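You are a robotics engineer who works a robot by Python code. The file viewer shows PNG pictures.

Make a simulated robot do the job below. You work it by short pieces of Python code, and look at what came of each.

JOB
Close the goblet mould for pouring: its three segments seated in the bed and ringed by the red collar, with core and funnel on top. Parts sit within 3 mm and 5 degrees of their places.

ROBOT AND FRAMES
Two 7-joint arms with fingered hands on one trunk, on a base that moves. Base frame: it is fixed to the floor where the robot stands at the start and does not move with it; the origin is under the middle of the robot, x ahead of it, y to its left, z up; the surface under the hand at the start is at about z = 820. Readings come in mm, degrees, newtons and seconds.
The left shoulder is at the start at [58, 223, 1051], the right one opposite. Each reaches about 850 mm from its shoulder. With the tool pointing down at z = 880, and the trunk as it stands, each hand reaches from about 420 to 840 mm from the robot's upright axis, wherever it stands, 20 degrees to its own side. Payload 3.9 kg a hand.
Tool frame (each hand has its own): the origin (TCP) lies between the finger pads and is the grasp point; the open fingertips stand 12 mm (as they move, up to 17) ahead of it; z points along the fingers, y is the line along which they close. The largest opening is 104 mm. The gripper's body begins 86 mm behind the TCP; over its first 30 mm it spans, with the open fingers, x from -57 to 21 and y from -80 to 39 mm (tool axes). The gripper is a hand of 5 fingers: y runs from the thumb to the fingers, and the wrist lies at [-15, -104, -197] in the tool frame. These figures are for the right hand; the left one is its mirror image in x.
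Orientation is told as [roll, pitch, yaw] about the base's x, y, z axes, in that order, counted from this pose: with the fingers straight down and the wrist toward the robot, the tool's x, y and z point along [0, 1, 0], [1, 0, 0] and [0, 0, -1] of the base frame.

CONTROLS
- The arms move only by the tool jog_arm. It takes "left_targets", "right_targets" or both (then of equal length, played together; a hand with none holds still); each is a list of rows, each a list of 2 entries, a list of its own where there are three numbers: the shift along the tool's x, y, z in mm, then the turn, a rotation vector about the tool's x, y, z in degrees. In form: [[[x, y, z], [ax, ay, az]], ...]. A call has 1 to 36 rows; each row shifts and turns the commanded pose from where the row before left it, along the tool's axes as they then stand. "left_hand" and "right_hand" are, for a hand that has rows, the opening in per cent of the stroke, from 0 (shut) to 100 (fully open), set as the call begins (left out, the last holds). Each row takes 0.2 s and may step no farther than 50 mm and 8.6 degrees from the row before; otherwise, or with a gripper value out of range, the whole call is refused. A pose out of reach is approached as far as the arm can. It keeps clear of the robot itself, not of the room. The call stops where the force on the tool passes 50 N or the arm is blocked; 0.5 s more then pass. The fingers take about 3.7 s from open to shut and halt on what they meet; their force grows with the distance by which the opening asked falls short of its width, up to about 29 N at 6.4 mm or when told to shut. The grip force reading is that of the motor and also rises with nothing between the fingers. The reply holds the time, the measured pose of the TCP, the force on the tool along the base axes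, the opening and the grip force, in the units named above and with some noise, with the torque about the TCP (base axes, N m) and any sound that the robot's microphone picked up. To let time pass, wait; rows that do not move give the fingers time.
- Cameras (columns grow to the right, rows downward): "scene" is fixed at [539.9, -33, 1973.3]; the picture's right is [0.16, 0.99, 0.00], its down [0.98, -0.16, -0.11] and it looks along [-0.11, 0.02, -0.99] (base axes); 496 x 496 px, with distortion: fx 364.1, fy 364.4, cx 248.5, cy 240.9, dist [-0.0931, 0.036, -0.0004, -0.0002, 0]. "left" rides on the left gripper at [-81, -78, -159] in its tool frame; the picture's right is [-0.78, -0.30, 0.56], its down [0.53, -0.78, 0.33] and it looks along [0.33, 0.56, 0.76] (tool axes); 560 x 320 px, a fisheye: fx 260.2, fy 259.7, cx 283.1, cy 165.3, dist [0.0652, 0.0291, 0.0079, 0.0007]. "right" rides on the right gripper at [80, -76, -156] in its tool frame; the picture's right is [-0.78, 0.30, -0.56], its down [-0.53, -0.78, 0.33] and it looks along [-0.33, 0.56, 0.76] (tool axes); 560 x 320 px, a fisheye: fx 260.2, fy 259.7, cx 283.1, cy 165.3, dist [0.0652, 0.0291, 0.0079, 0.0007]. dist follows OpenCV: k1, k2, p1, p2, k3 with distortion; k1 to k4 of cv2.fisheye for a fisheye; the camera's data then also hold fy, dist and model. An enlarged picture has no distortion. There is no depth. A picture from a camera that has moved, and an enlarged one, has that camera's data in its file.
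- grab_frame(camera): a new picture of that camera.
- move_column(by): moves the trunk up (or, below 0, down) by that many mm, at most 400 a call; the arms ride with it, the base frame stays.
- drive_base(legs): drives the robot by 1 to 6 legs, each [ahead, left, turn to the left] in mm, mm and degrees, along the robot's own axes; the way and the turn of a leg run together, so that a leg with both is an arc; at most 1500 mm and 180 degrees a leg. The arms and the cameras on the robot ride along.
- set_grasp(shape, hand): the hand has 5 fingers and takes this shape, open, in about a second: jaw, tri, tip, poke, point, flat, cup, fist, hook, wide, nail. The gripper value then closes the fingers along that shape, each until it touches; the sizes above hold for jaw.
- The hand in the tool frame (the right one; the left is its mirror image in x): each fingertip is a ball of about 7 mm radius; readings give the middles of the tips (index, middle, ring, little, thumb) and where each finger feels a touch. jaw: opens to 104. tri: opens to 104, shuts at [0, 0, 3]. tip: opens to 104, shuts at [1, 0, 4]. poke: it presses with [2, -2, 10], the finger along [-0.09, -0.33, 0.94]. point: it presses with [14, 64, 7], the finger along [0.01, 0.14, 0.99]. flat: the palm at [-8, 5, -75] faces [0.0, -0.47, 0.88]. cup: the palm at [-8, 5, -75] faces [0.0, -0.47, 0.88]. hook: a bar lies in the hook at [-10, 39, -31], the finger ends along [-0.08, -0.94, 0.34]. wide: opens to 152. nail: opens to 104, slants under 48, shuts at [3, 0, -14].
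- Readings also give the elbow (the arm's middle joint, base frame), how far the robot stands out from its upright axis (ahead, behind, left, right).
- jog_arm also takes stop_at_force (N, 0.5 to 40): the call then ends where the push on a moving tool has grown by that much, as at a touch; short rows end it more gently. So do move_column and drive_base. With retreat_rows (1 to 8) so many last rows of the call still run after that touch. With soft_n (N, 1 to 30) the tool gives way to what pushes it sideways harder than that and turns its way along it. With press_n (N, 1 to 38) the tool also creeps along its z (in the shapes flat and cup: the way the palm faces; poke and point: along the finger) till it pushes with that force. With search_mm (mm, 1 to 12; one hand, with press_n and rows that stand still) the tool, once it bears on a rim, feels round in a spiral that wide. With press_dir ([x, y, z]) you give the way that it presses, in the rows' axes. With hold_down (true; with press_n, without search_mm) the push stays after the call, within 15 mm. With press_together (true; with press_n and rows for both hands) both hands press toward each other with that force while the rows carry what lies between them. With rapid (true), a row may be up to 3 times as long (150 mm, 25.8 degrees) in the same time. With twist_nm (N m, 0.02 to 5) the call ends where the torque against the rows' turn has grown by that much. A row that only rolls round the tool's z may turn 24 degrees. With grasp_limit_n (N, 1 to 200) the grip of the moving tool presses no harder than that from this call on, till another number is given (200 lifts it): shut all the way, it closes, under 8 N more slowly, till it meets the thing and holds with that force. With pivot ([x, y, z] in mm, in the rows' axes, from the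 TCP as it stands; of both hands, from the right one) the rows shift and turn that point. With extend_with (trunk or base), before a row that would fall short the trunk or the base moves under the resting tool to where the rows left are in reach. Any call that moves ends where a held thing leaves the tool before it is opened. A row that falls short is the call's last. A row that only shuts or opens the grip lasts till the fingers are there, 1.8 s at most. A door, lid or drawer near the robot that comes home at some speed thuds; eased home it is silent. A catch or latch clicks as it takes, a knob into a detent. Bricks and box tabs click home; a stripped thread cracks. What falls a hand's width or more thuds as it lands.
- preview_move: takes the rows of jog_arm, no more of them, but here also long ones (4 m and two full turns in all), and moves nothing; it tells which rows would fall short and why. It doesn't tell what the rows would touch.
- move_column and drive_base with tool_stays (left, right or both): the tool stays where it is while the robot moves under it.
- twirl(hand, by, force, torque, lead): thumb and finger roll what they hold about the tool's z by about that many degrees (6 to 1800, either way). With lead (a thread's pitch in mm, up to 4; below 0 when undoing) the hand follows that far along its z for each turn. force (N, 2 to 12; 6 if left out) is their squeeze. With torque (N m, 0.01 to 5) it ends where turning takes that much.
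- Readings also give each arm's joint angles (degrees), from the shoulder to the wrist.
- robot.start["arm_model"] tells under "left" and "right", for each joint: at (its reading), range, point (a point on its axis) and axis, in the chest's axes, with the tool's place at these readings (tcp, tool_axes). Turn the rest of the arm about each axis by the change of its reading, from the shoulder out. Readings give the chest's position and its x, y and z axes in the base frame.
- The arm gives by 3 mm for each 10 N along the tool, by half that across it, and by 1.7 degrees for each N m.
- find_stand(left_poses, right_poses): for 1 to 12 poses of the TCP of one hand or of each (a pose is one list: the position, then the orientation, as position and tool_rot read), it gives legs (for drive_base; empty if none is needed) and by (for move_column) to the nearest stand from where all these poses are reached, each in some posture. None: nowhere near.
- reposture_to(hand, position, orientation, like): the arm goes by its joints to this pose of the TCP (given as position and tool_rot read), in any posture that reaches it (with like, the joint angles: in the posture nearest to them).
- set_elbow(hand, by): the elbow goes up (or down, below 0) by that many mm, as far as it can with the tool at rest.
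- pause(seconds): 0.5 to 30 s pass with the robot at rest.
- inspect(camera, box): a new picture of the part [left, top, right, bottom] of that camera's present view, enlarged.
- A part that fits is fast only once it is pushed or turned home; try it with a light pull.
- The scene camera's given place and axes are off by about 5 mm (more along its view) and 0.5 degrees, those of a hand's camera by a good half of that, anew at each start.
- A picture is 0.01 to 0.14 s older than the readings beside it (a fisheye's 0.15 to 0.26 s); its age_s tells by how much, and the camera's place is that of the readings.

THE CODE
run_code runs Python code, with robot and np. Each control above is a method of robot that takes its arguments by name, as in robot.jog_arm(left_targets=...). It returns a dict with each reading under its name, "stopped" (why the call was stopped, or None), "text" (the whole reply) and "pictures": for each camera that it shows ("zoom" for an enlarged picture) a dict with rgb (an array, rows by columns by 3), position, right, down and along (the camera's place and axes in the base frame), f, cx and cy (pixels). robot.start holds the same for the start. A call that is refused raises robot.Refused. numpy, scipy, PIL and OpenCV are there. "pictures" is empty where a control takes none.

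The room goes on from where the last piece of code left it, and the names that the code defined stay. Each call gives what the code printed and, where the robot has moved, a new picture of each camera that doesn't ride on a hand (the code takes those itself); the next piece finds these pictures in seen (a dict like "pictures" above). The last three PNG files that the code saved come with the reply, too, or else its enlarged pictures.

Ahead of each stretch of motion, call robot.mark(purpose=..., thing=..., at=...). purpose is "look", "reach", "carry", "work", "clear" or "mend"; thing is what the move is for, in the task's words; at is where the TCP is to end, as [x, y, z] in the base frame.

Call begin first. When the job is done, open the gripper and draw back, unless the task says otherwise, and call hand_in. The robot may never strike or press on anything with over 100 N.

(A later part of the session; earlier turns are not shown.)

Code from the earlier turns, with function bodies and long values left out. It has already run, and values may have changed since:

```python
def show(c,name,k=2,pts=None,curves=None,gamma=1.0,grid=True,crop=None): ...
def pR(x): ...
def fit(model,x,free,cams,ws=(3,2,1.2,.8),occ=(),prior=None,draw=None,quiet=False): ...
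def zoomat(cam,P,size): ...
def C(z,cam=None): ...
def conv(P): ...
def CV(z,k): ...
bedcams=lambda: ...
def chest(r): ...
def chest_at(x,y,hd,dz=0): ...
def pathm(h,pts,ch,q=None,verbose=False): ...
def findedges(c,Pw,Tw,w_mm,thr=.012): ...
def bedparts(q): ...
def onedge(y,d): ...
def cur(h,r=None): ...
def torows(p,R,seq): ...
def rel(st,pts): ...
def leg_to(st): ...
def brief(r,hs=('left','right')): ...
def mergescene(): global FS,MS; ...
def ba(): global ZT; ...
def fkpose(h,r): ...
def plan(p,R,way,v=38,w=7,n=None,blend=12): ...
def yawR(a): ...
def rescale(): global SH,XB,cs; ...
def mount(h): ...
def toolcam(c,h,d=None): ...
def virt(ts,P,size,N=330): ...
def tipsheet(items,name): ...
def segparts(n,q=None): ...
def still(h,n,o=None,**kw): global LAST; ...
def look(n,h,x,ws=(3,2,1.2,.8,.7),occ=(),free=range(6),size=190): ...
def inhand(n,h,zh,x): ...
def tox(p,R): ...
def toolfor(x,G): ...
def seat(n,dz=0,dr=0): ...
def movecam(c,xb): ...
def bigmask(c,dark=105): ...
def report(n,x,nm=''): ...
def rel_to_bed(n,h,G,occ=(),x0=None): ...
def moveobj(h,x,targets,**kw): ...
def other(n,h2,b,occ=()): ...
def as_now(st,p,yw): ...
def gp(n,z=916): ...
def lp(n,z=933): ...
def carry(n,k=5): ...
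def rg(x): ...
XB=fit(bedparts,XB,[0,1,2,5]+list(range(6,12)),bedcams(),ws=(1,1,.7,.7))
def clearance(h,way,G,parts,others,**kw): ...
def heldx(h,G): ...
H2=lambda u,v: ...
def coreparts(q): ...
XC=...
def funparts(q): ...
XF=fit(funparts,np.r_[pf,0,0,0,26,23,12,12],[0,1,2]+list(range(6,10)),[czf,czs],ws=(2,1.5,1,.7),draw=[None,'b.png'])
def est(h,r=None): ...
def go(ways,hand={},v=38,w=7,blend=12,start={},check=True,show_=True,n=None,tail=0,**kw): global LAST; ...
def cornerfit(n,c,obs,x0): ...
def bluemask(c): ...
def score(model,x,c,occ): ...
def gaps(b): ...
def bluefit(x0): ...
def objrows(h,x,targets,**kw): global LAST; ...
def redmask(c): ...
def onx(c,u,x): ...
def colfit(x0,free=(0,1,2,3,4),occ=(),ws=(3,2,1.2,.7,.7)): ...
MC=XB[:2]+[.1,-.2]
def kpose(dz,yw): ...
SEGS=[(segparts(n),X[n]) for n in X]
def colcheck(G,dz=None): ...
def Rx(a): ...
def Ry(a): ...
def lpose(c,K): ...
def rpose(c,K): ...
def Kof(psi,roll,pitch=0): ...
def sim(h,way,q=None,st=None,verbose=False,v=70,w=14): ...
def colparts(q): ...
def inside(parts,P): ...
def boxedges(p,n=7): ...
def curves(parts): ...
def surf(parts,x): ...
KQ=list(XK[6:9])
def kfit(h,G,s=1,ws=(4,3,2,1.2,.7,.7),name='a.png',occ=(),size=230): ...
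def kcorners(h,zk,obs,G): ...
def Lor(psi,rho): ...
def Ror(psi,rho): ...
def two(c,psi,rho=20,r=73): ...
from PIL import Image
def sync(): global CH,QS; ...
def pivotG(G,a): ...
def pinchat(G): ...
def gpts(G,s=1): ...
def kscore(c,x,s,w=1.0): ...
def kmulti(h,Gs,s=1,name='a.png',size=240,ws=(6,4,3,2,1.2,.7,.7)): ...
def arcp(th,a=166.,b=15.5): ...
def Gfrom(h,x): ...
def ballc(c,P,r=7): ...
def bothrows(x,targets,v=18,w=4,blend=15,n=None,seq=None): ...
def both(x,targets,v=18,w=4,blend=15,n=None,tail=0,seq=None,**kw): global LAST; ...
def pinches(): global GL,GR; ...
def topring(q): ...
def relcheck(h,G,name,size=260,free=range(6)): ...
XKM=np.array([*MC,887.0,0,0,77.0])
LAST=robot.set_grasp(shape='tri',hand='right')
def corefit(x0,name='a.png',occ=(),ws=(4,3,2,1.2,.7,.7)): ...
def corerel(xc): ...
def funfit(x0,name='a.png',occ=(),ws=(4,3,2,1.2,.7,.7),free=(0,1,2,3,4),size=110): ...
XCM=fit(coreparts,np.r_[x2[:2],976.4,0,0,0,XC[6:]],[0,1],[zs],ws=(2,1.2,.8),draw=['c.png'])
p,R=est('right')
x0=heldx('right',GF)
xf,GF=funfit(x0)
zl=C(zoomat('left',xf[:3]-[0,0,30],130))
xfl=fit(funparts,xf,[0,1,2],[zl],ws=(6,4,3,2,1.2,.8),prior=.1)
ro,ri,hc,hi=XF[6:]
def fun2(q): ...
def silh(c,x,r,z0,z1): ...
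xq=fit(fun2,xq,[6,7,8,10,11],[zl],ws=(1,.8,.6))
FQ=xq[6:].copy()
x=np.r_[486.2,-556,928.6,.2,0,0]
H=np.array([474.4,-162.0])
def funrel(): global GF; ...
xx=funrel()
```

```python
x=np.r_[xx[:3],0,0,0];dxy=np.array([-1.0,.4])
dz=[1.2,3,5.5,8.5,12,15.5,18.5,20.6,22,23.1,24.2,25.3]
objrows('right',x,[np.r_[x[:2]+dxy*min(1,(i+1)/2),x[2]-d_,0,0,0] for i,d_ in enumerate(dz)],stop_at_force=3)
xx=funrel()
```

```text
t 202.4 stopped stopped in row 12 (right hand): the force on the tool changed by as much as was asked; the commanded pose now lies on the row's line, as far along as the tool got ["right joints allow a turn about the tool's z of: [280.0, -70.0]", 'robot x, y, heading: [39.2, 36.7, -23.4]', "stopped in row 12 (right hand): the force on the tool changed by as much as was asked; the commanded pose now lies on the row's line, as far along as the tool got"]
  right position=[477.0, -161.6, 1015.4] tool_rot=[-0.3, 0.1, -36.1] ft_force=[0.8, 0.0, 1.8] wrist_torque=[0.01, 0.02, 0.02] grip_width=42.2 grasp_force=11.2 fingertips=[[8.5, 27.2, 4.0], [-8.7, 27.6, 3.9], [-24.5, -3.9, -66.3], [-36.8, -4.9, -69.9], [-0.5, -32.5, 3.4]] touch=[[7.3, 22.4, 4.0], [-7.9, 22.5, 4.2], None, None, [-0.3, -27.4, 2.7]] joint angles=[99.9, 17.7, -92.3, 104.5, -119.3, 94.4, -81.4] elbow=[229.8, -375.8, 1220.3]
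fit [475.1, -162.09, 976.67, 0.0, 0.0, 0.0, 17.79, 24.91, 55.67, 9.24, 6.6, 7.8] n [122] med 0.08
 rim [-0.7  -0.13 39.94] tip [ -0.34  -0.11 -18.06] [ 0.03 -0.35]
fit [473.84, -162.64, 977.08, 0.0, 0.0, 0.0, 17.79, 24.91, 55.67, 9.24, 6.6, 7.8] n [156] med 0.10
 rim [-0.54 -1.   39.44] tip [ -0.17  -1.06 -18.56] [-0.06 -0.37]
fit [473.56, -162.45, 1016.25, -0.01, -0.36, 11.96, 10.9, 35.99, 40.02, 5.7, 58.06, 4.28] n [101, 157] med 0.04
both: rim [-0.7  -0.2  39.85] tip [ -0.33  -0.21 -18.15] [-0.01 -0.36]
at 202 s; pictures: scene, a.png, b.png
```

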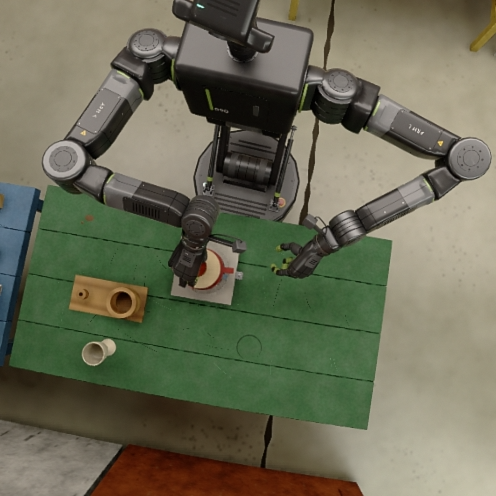

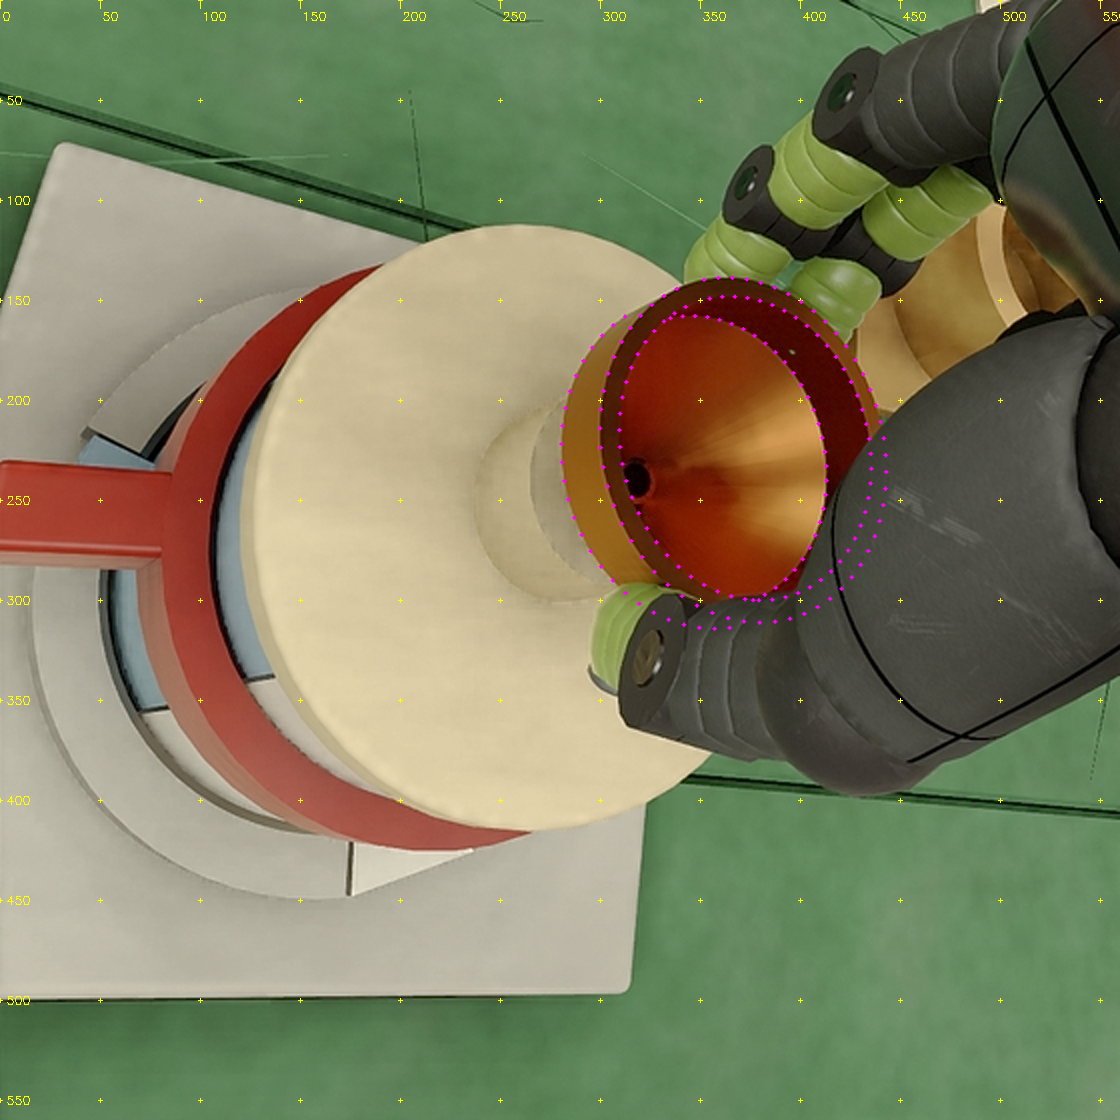

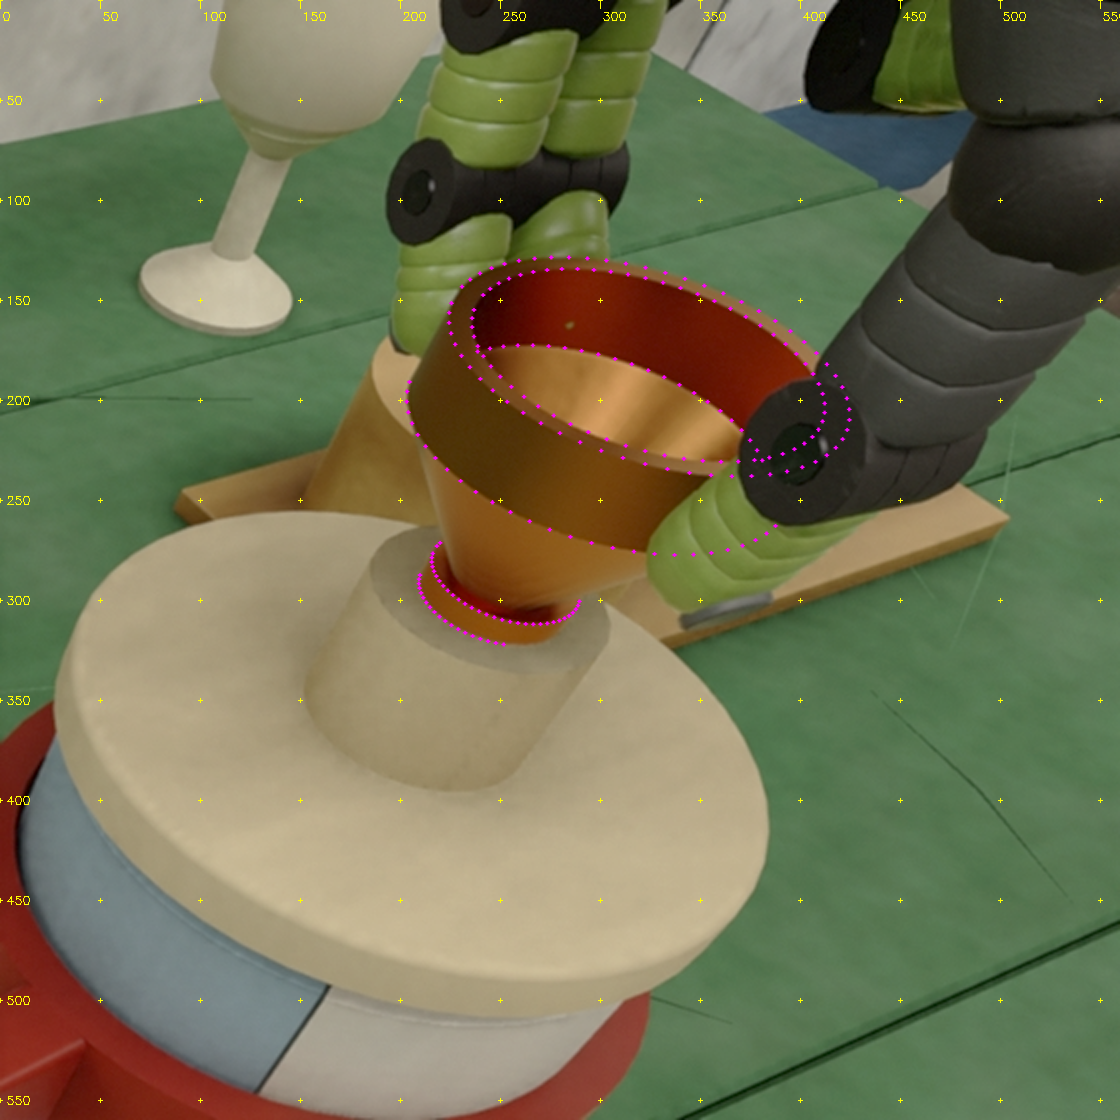

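```python
p,R=est('right')
robot.mark(purpose='clear',thing='funnel',at=[440,-340,1070])
still('right',2,80)
assert LAST['right_grip_width']>65
go({'right':[(p+[0,0,52],R),(np.array([440,-340,1070.]),Ror(-25,20))],'left':[est('left')]},hand={'right':100,'left':100},v=30,blend=9,tail=3)
COLx=np.r_[XKM,KQ,-1];CORE=(coreparts(XC[6:]),XCM[:6]);COL=(colparts(COLx[6:]),XKM);FUN=(fun2(FQ),xx[:6])
cams=[]
for h in ('left','right','scene'):
    z_=C(zoomat(h,np.r_[MC,925],260))
    xb=fit(bedparts,XB,[0,1,2] if h!='scene' else [0,1],[z_],ws=(5,4,3,2,1,.7) if h!='scene' else (2,1,.7),occ=SEGS+[CORE,COL],prior=.05)
    c=dict(z_);c['position']=z_['position']+XB[:3]-xb[:3];cams.append(c)
k_=fit(colparts,COLx,range(6),[redmask(c) for c in cams],ws=(3,2,1.2,.7),occ=SEGS+[CORE])
c_=fit(coreparts,XCM,range(5),cams,ws=(3,2,1.2,.7),occ=[FUN])
f_=fit(fun2,xx,range(5),cams,ws=(3,2,1.2,.7),occ=[CORE],draw=['a.png','b.png','c.png'])
for n_,v_,z0 in (('collar',k_,887.4),('core',c_,976.45),('funnel',f_,1016.45)): print(n_,v_[:3]-np.r_[XB[:2],z0],v_[3:5])
```

```text
t 204.3 stopped None ["right joints allow a turn about the tool's z of: [280.0, -70.0]", 'robot x, y, heading: [39.2, 36.7, -23.4]']
  right position=[477.1, -161.6, 1015.1] tool_rot=[-0.3, 0.0, -36.1] ft_force=[0.1, -0.5, -0.3] mean force=[-0.06, 0.13, 0.13] wrist_torque=[0.01, -0.03, -0.04] grip_width=85.2 grasp_force=0.0 fingertips=[[8.3, 49.2, 4.5], [-8.7, 47.9, 4.6], [-25.3, -7.8, -55.1], [-36.0, -8.2, -62.0], [-0.1, -50.9, 2.2]] joint angles=[99.9, 17.7, -92.3, 104.5, -119.4, 94.4, -81.4] elbow=[229.8, -375.8, 1220.3]
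t 207.8 stopped None ["left joints allow a turn about the tool's z of: [10.0, -330.0]", "right joints allow a turn about the tool's z of: [320.0, -30.0]", 'robot x, y, heading: [39.2, 36.7, -23.4]']
  right position=[439.3, -338.8, 1068.8] tool_rot=[20.0, -0.1, -25.3] ft_force=[0.7, -0.5, 0.3] mean force=[-0.28, 0.0, 0.04] wrist_torque=[0.0, -0.01, 0.01] grip_width=99.0 grasp_force=0.0 fingertips=[[8.9, 59.2, 3.4], [-8.7, 59.1, 3.8], [-25.3, -7.8, -55.1], [-37.7, -9.4, -61.3], [0.0, -59.7, 2.5]] joint angles=[94.4, 57.8, -79.6, 109.8, -106.3, 65.4, -115.8] elbow=[42.5, -498.3, 1188.4]
  left position=[483.4, 49.4, 974.3] tool_rot=[-38.1, 0.2, -27.0] ft_force=[-0.3, 0.2, 0.7] mean force=[0.07, -0.01, -0.18] wrist_torque=[0.05, 0.02, 0.01] grip_width=104.0 grasp_force=0.0 fingertips=[[-0.9, 58.3, 2.0], [7.7, -4.0, -47.3], [25.5, -7.1, -54.9], [35.3, -7.7, -62.4], [-0.5, -59.9, 1.7]] joint angles=[102.9, 78.6, -113.9, 128.5, -108.2, 28.2, -112.9] elbow=[343.8, 492.6, 1185.4]
fit [474.09, -161.63, 835.42, 0.0, 0.0, 180.96, 58.61, 60.79, 73.8, 12.32, 3.19, 0.73] n [128] med 0.09
fit [476.38, -159.46, 831.21, 0.0, 0.0, 180.96, 58.61, 60.79, 73.8, 12.32, 3.19, 0.73] n [72] med 0.08
fit [474.81, -161.01, 833.03, 0.0, 0.0, 180.96, 58.61, 60.79, 73.8, 12.32, 3.19, 0.73] n [156] med 0.12
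fit [474.47, -161.19, 888.59, -0.18, -0.25, 77.0, 52.49, 60.9, 23.6, -1.0] n [147, 125, 130] med 0.14
fit [473.98, -162.13, 976.9, 0.05, -0.28, 0.0, 17.79, 24.91, 55.67, 9.24, 6.6, 7.8] n [174, 131, 93] med 0.15
fit [473.56, -162.1, 1016.74, 0.21, -0.08, 11.96, 10.9, 35.99, 40.02, 5.7, 58.06, 4.28] n [221, 173, 159] med 0.13
collar [-0.16 -0.1   1.19] [-0.18 -0.25]
core [-0.65 -1.04  0.45] [ 0.05 -0.28]
funnel [-1.07 -1.02  0.29] [ 0.21 -0.08]
at 208 s; pictures: scene, a.png, b.png, c.png
```

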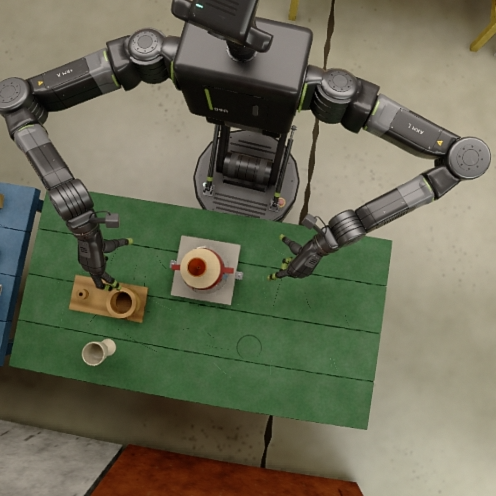

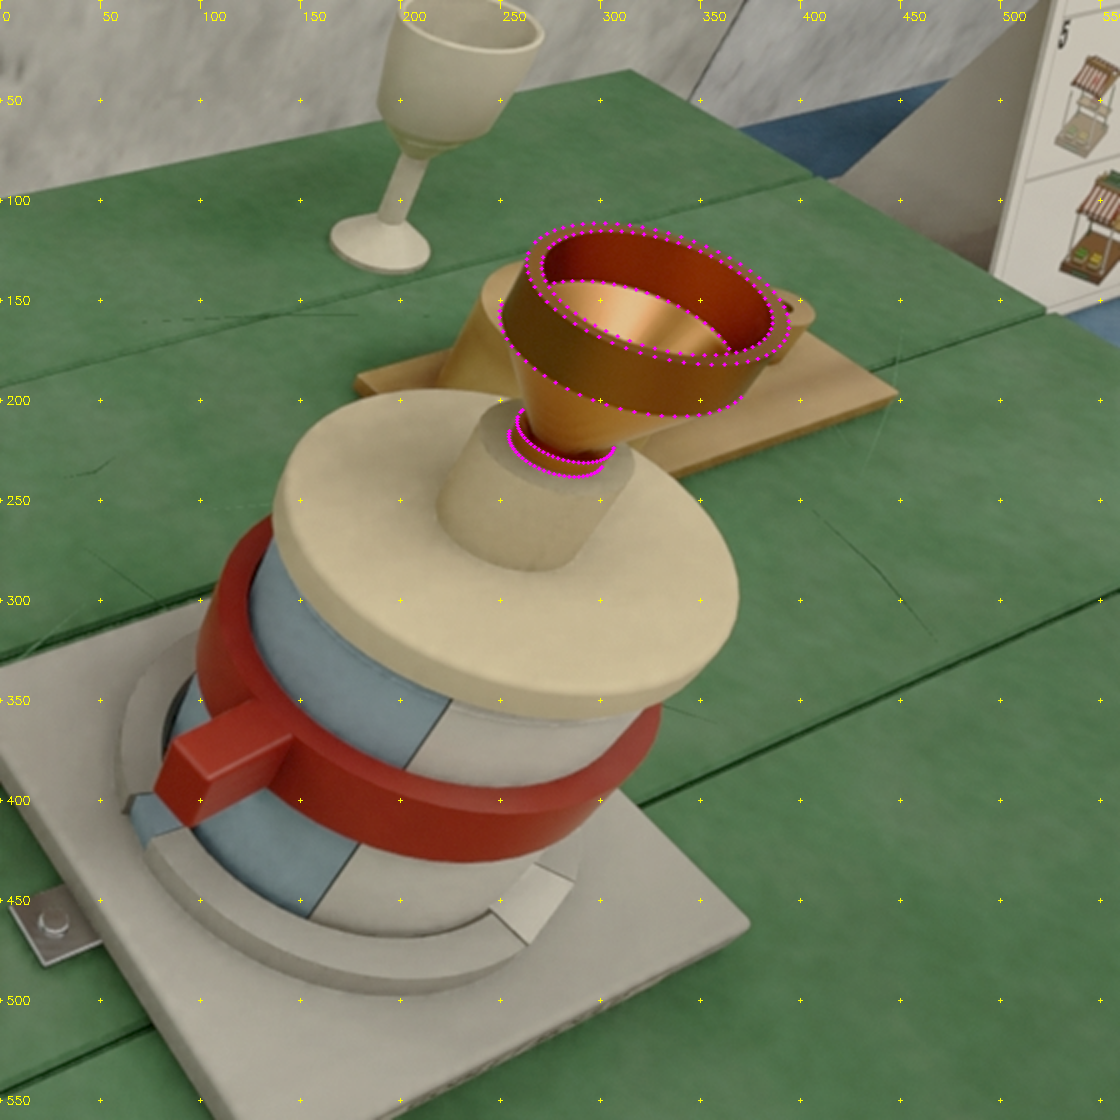

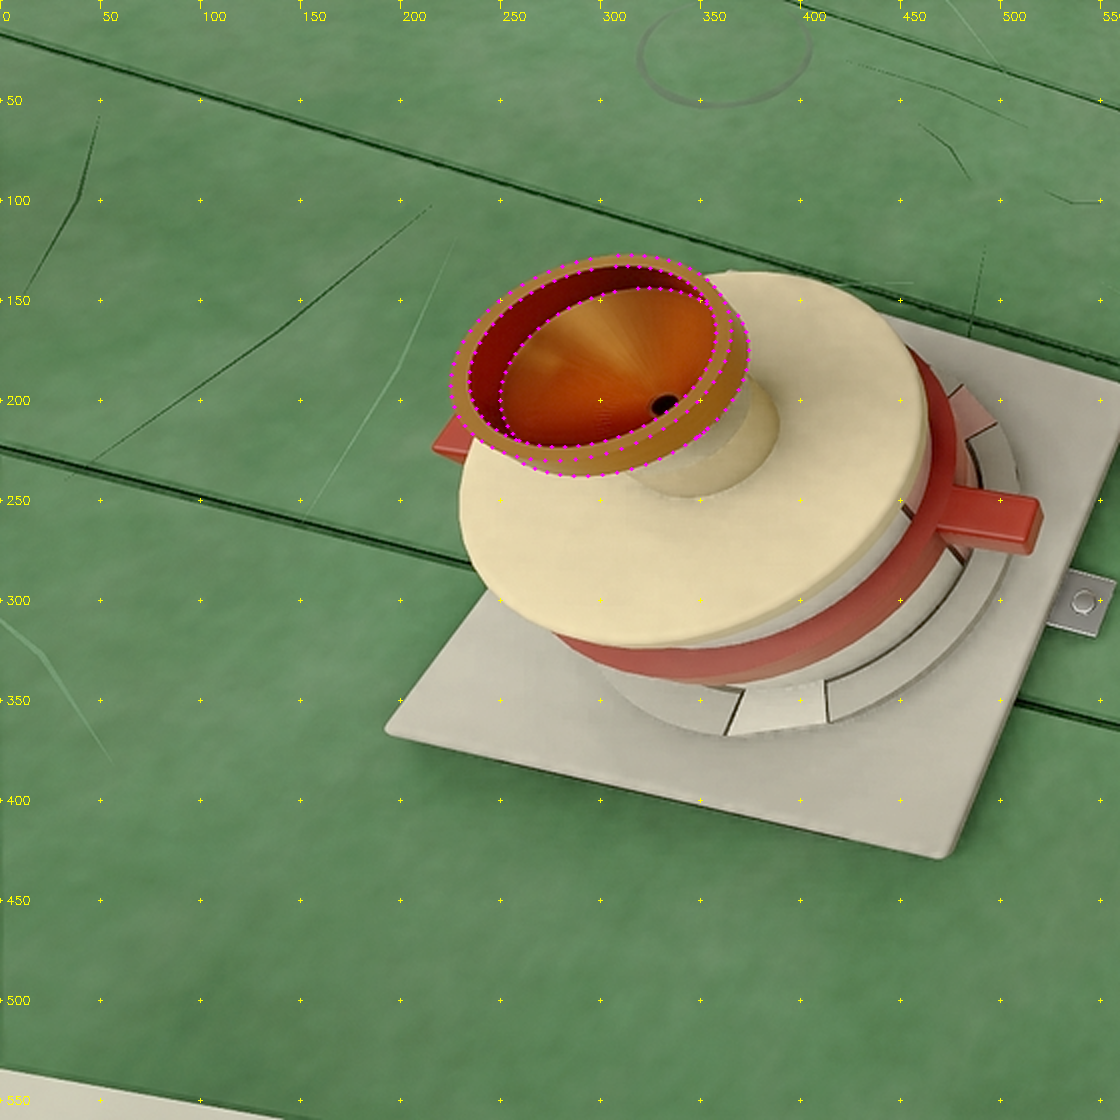

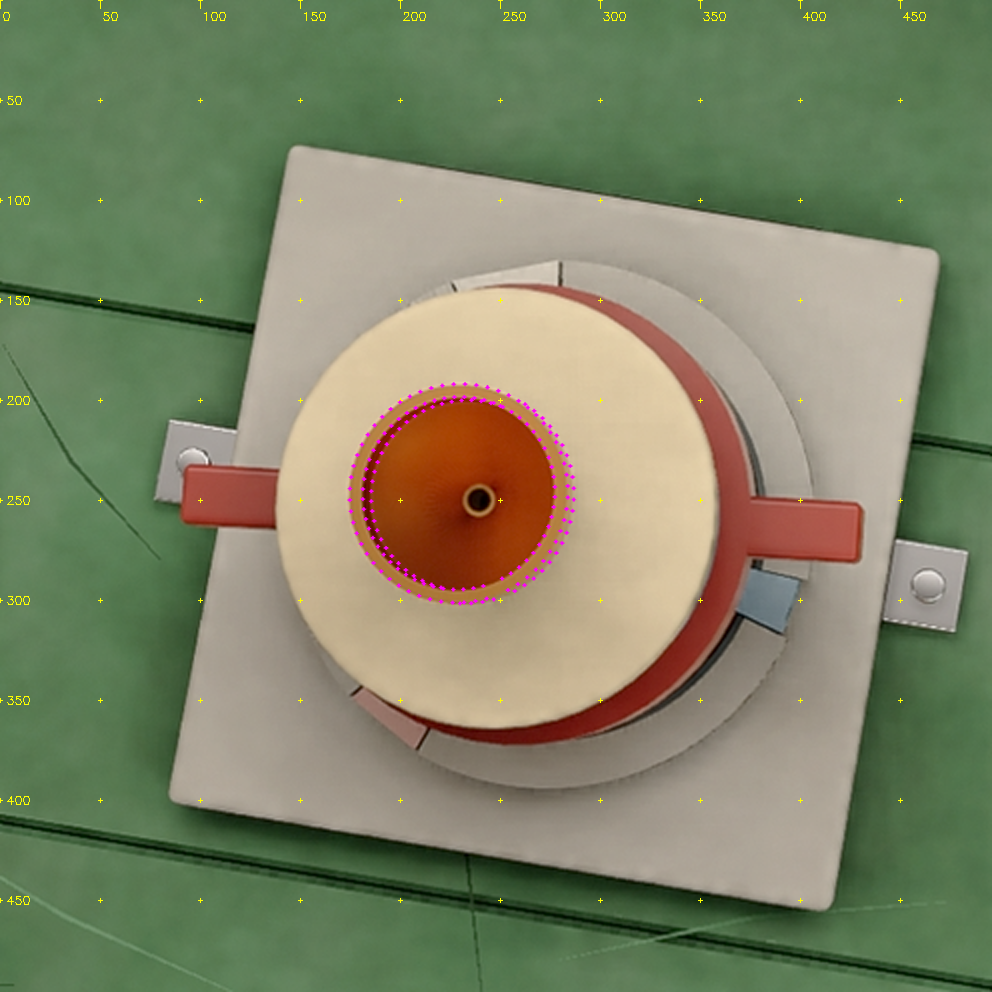

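```python
zl=C(zoomat('left',np.r_[MC[0]-8,MC[1]+52,880],110));show(zl,'a.png',gamma=.7,grid=False)
s=robot.grab_frame(camera='scene')['pictures']['scene']
im=np.concatenate([robot.start['pictures']['scene']['rgb'][160:440,0:420],s['rgb'][160:440,0:420]],0)
Image.fromarray(im).resize((840,1120),Image.LANCZOS).save('b.png')
```

```text
at 208 s; pictures: a.png, b.png
```

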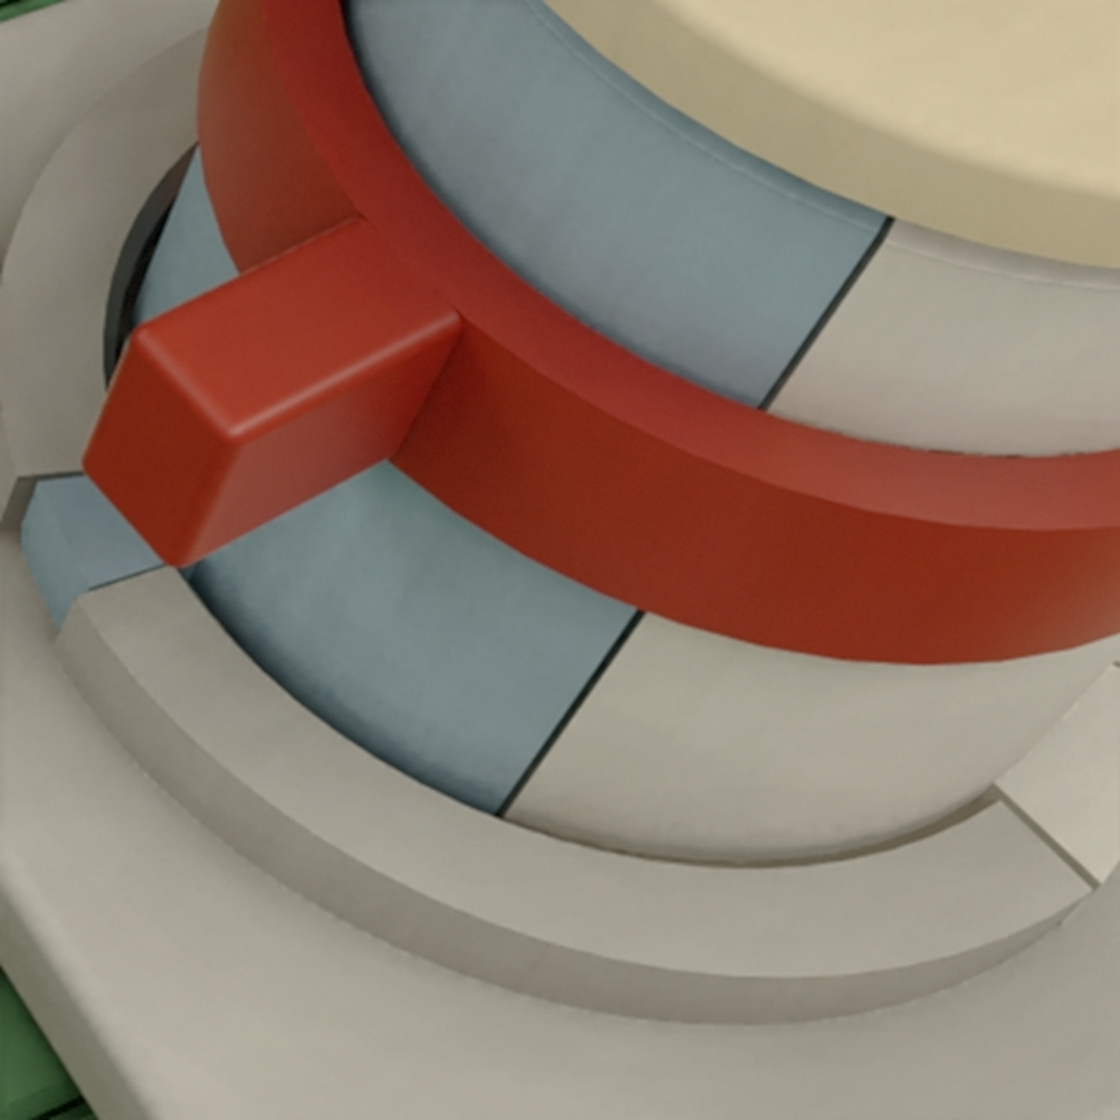

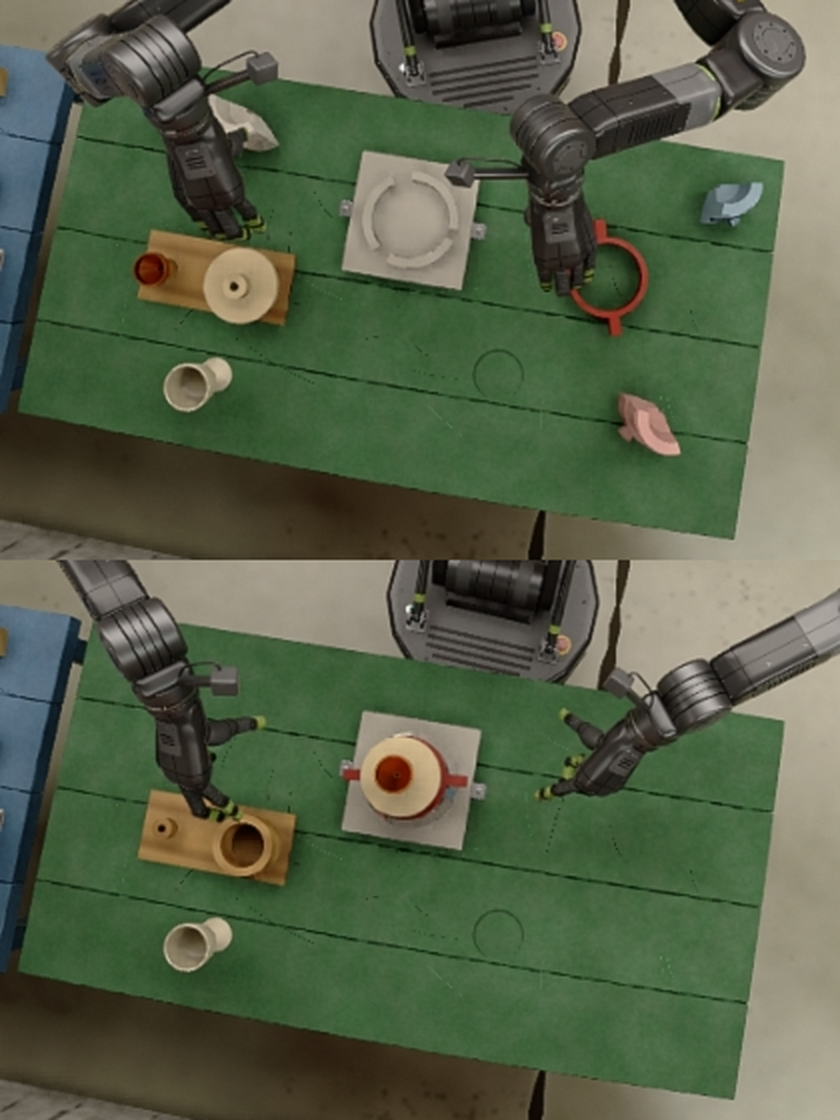

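Request:
hand_in()

```text
Handed in.
```

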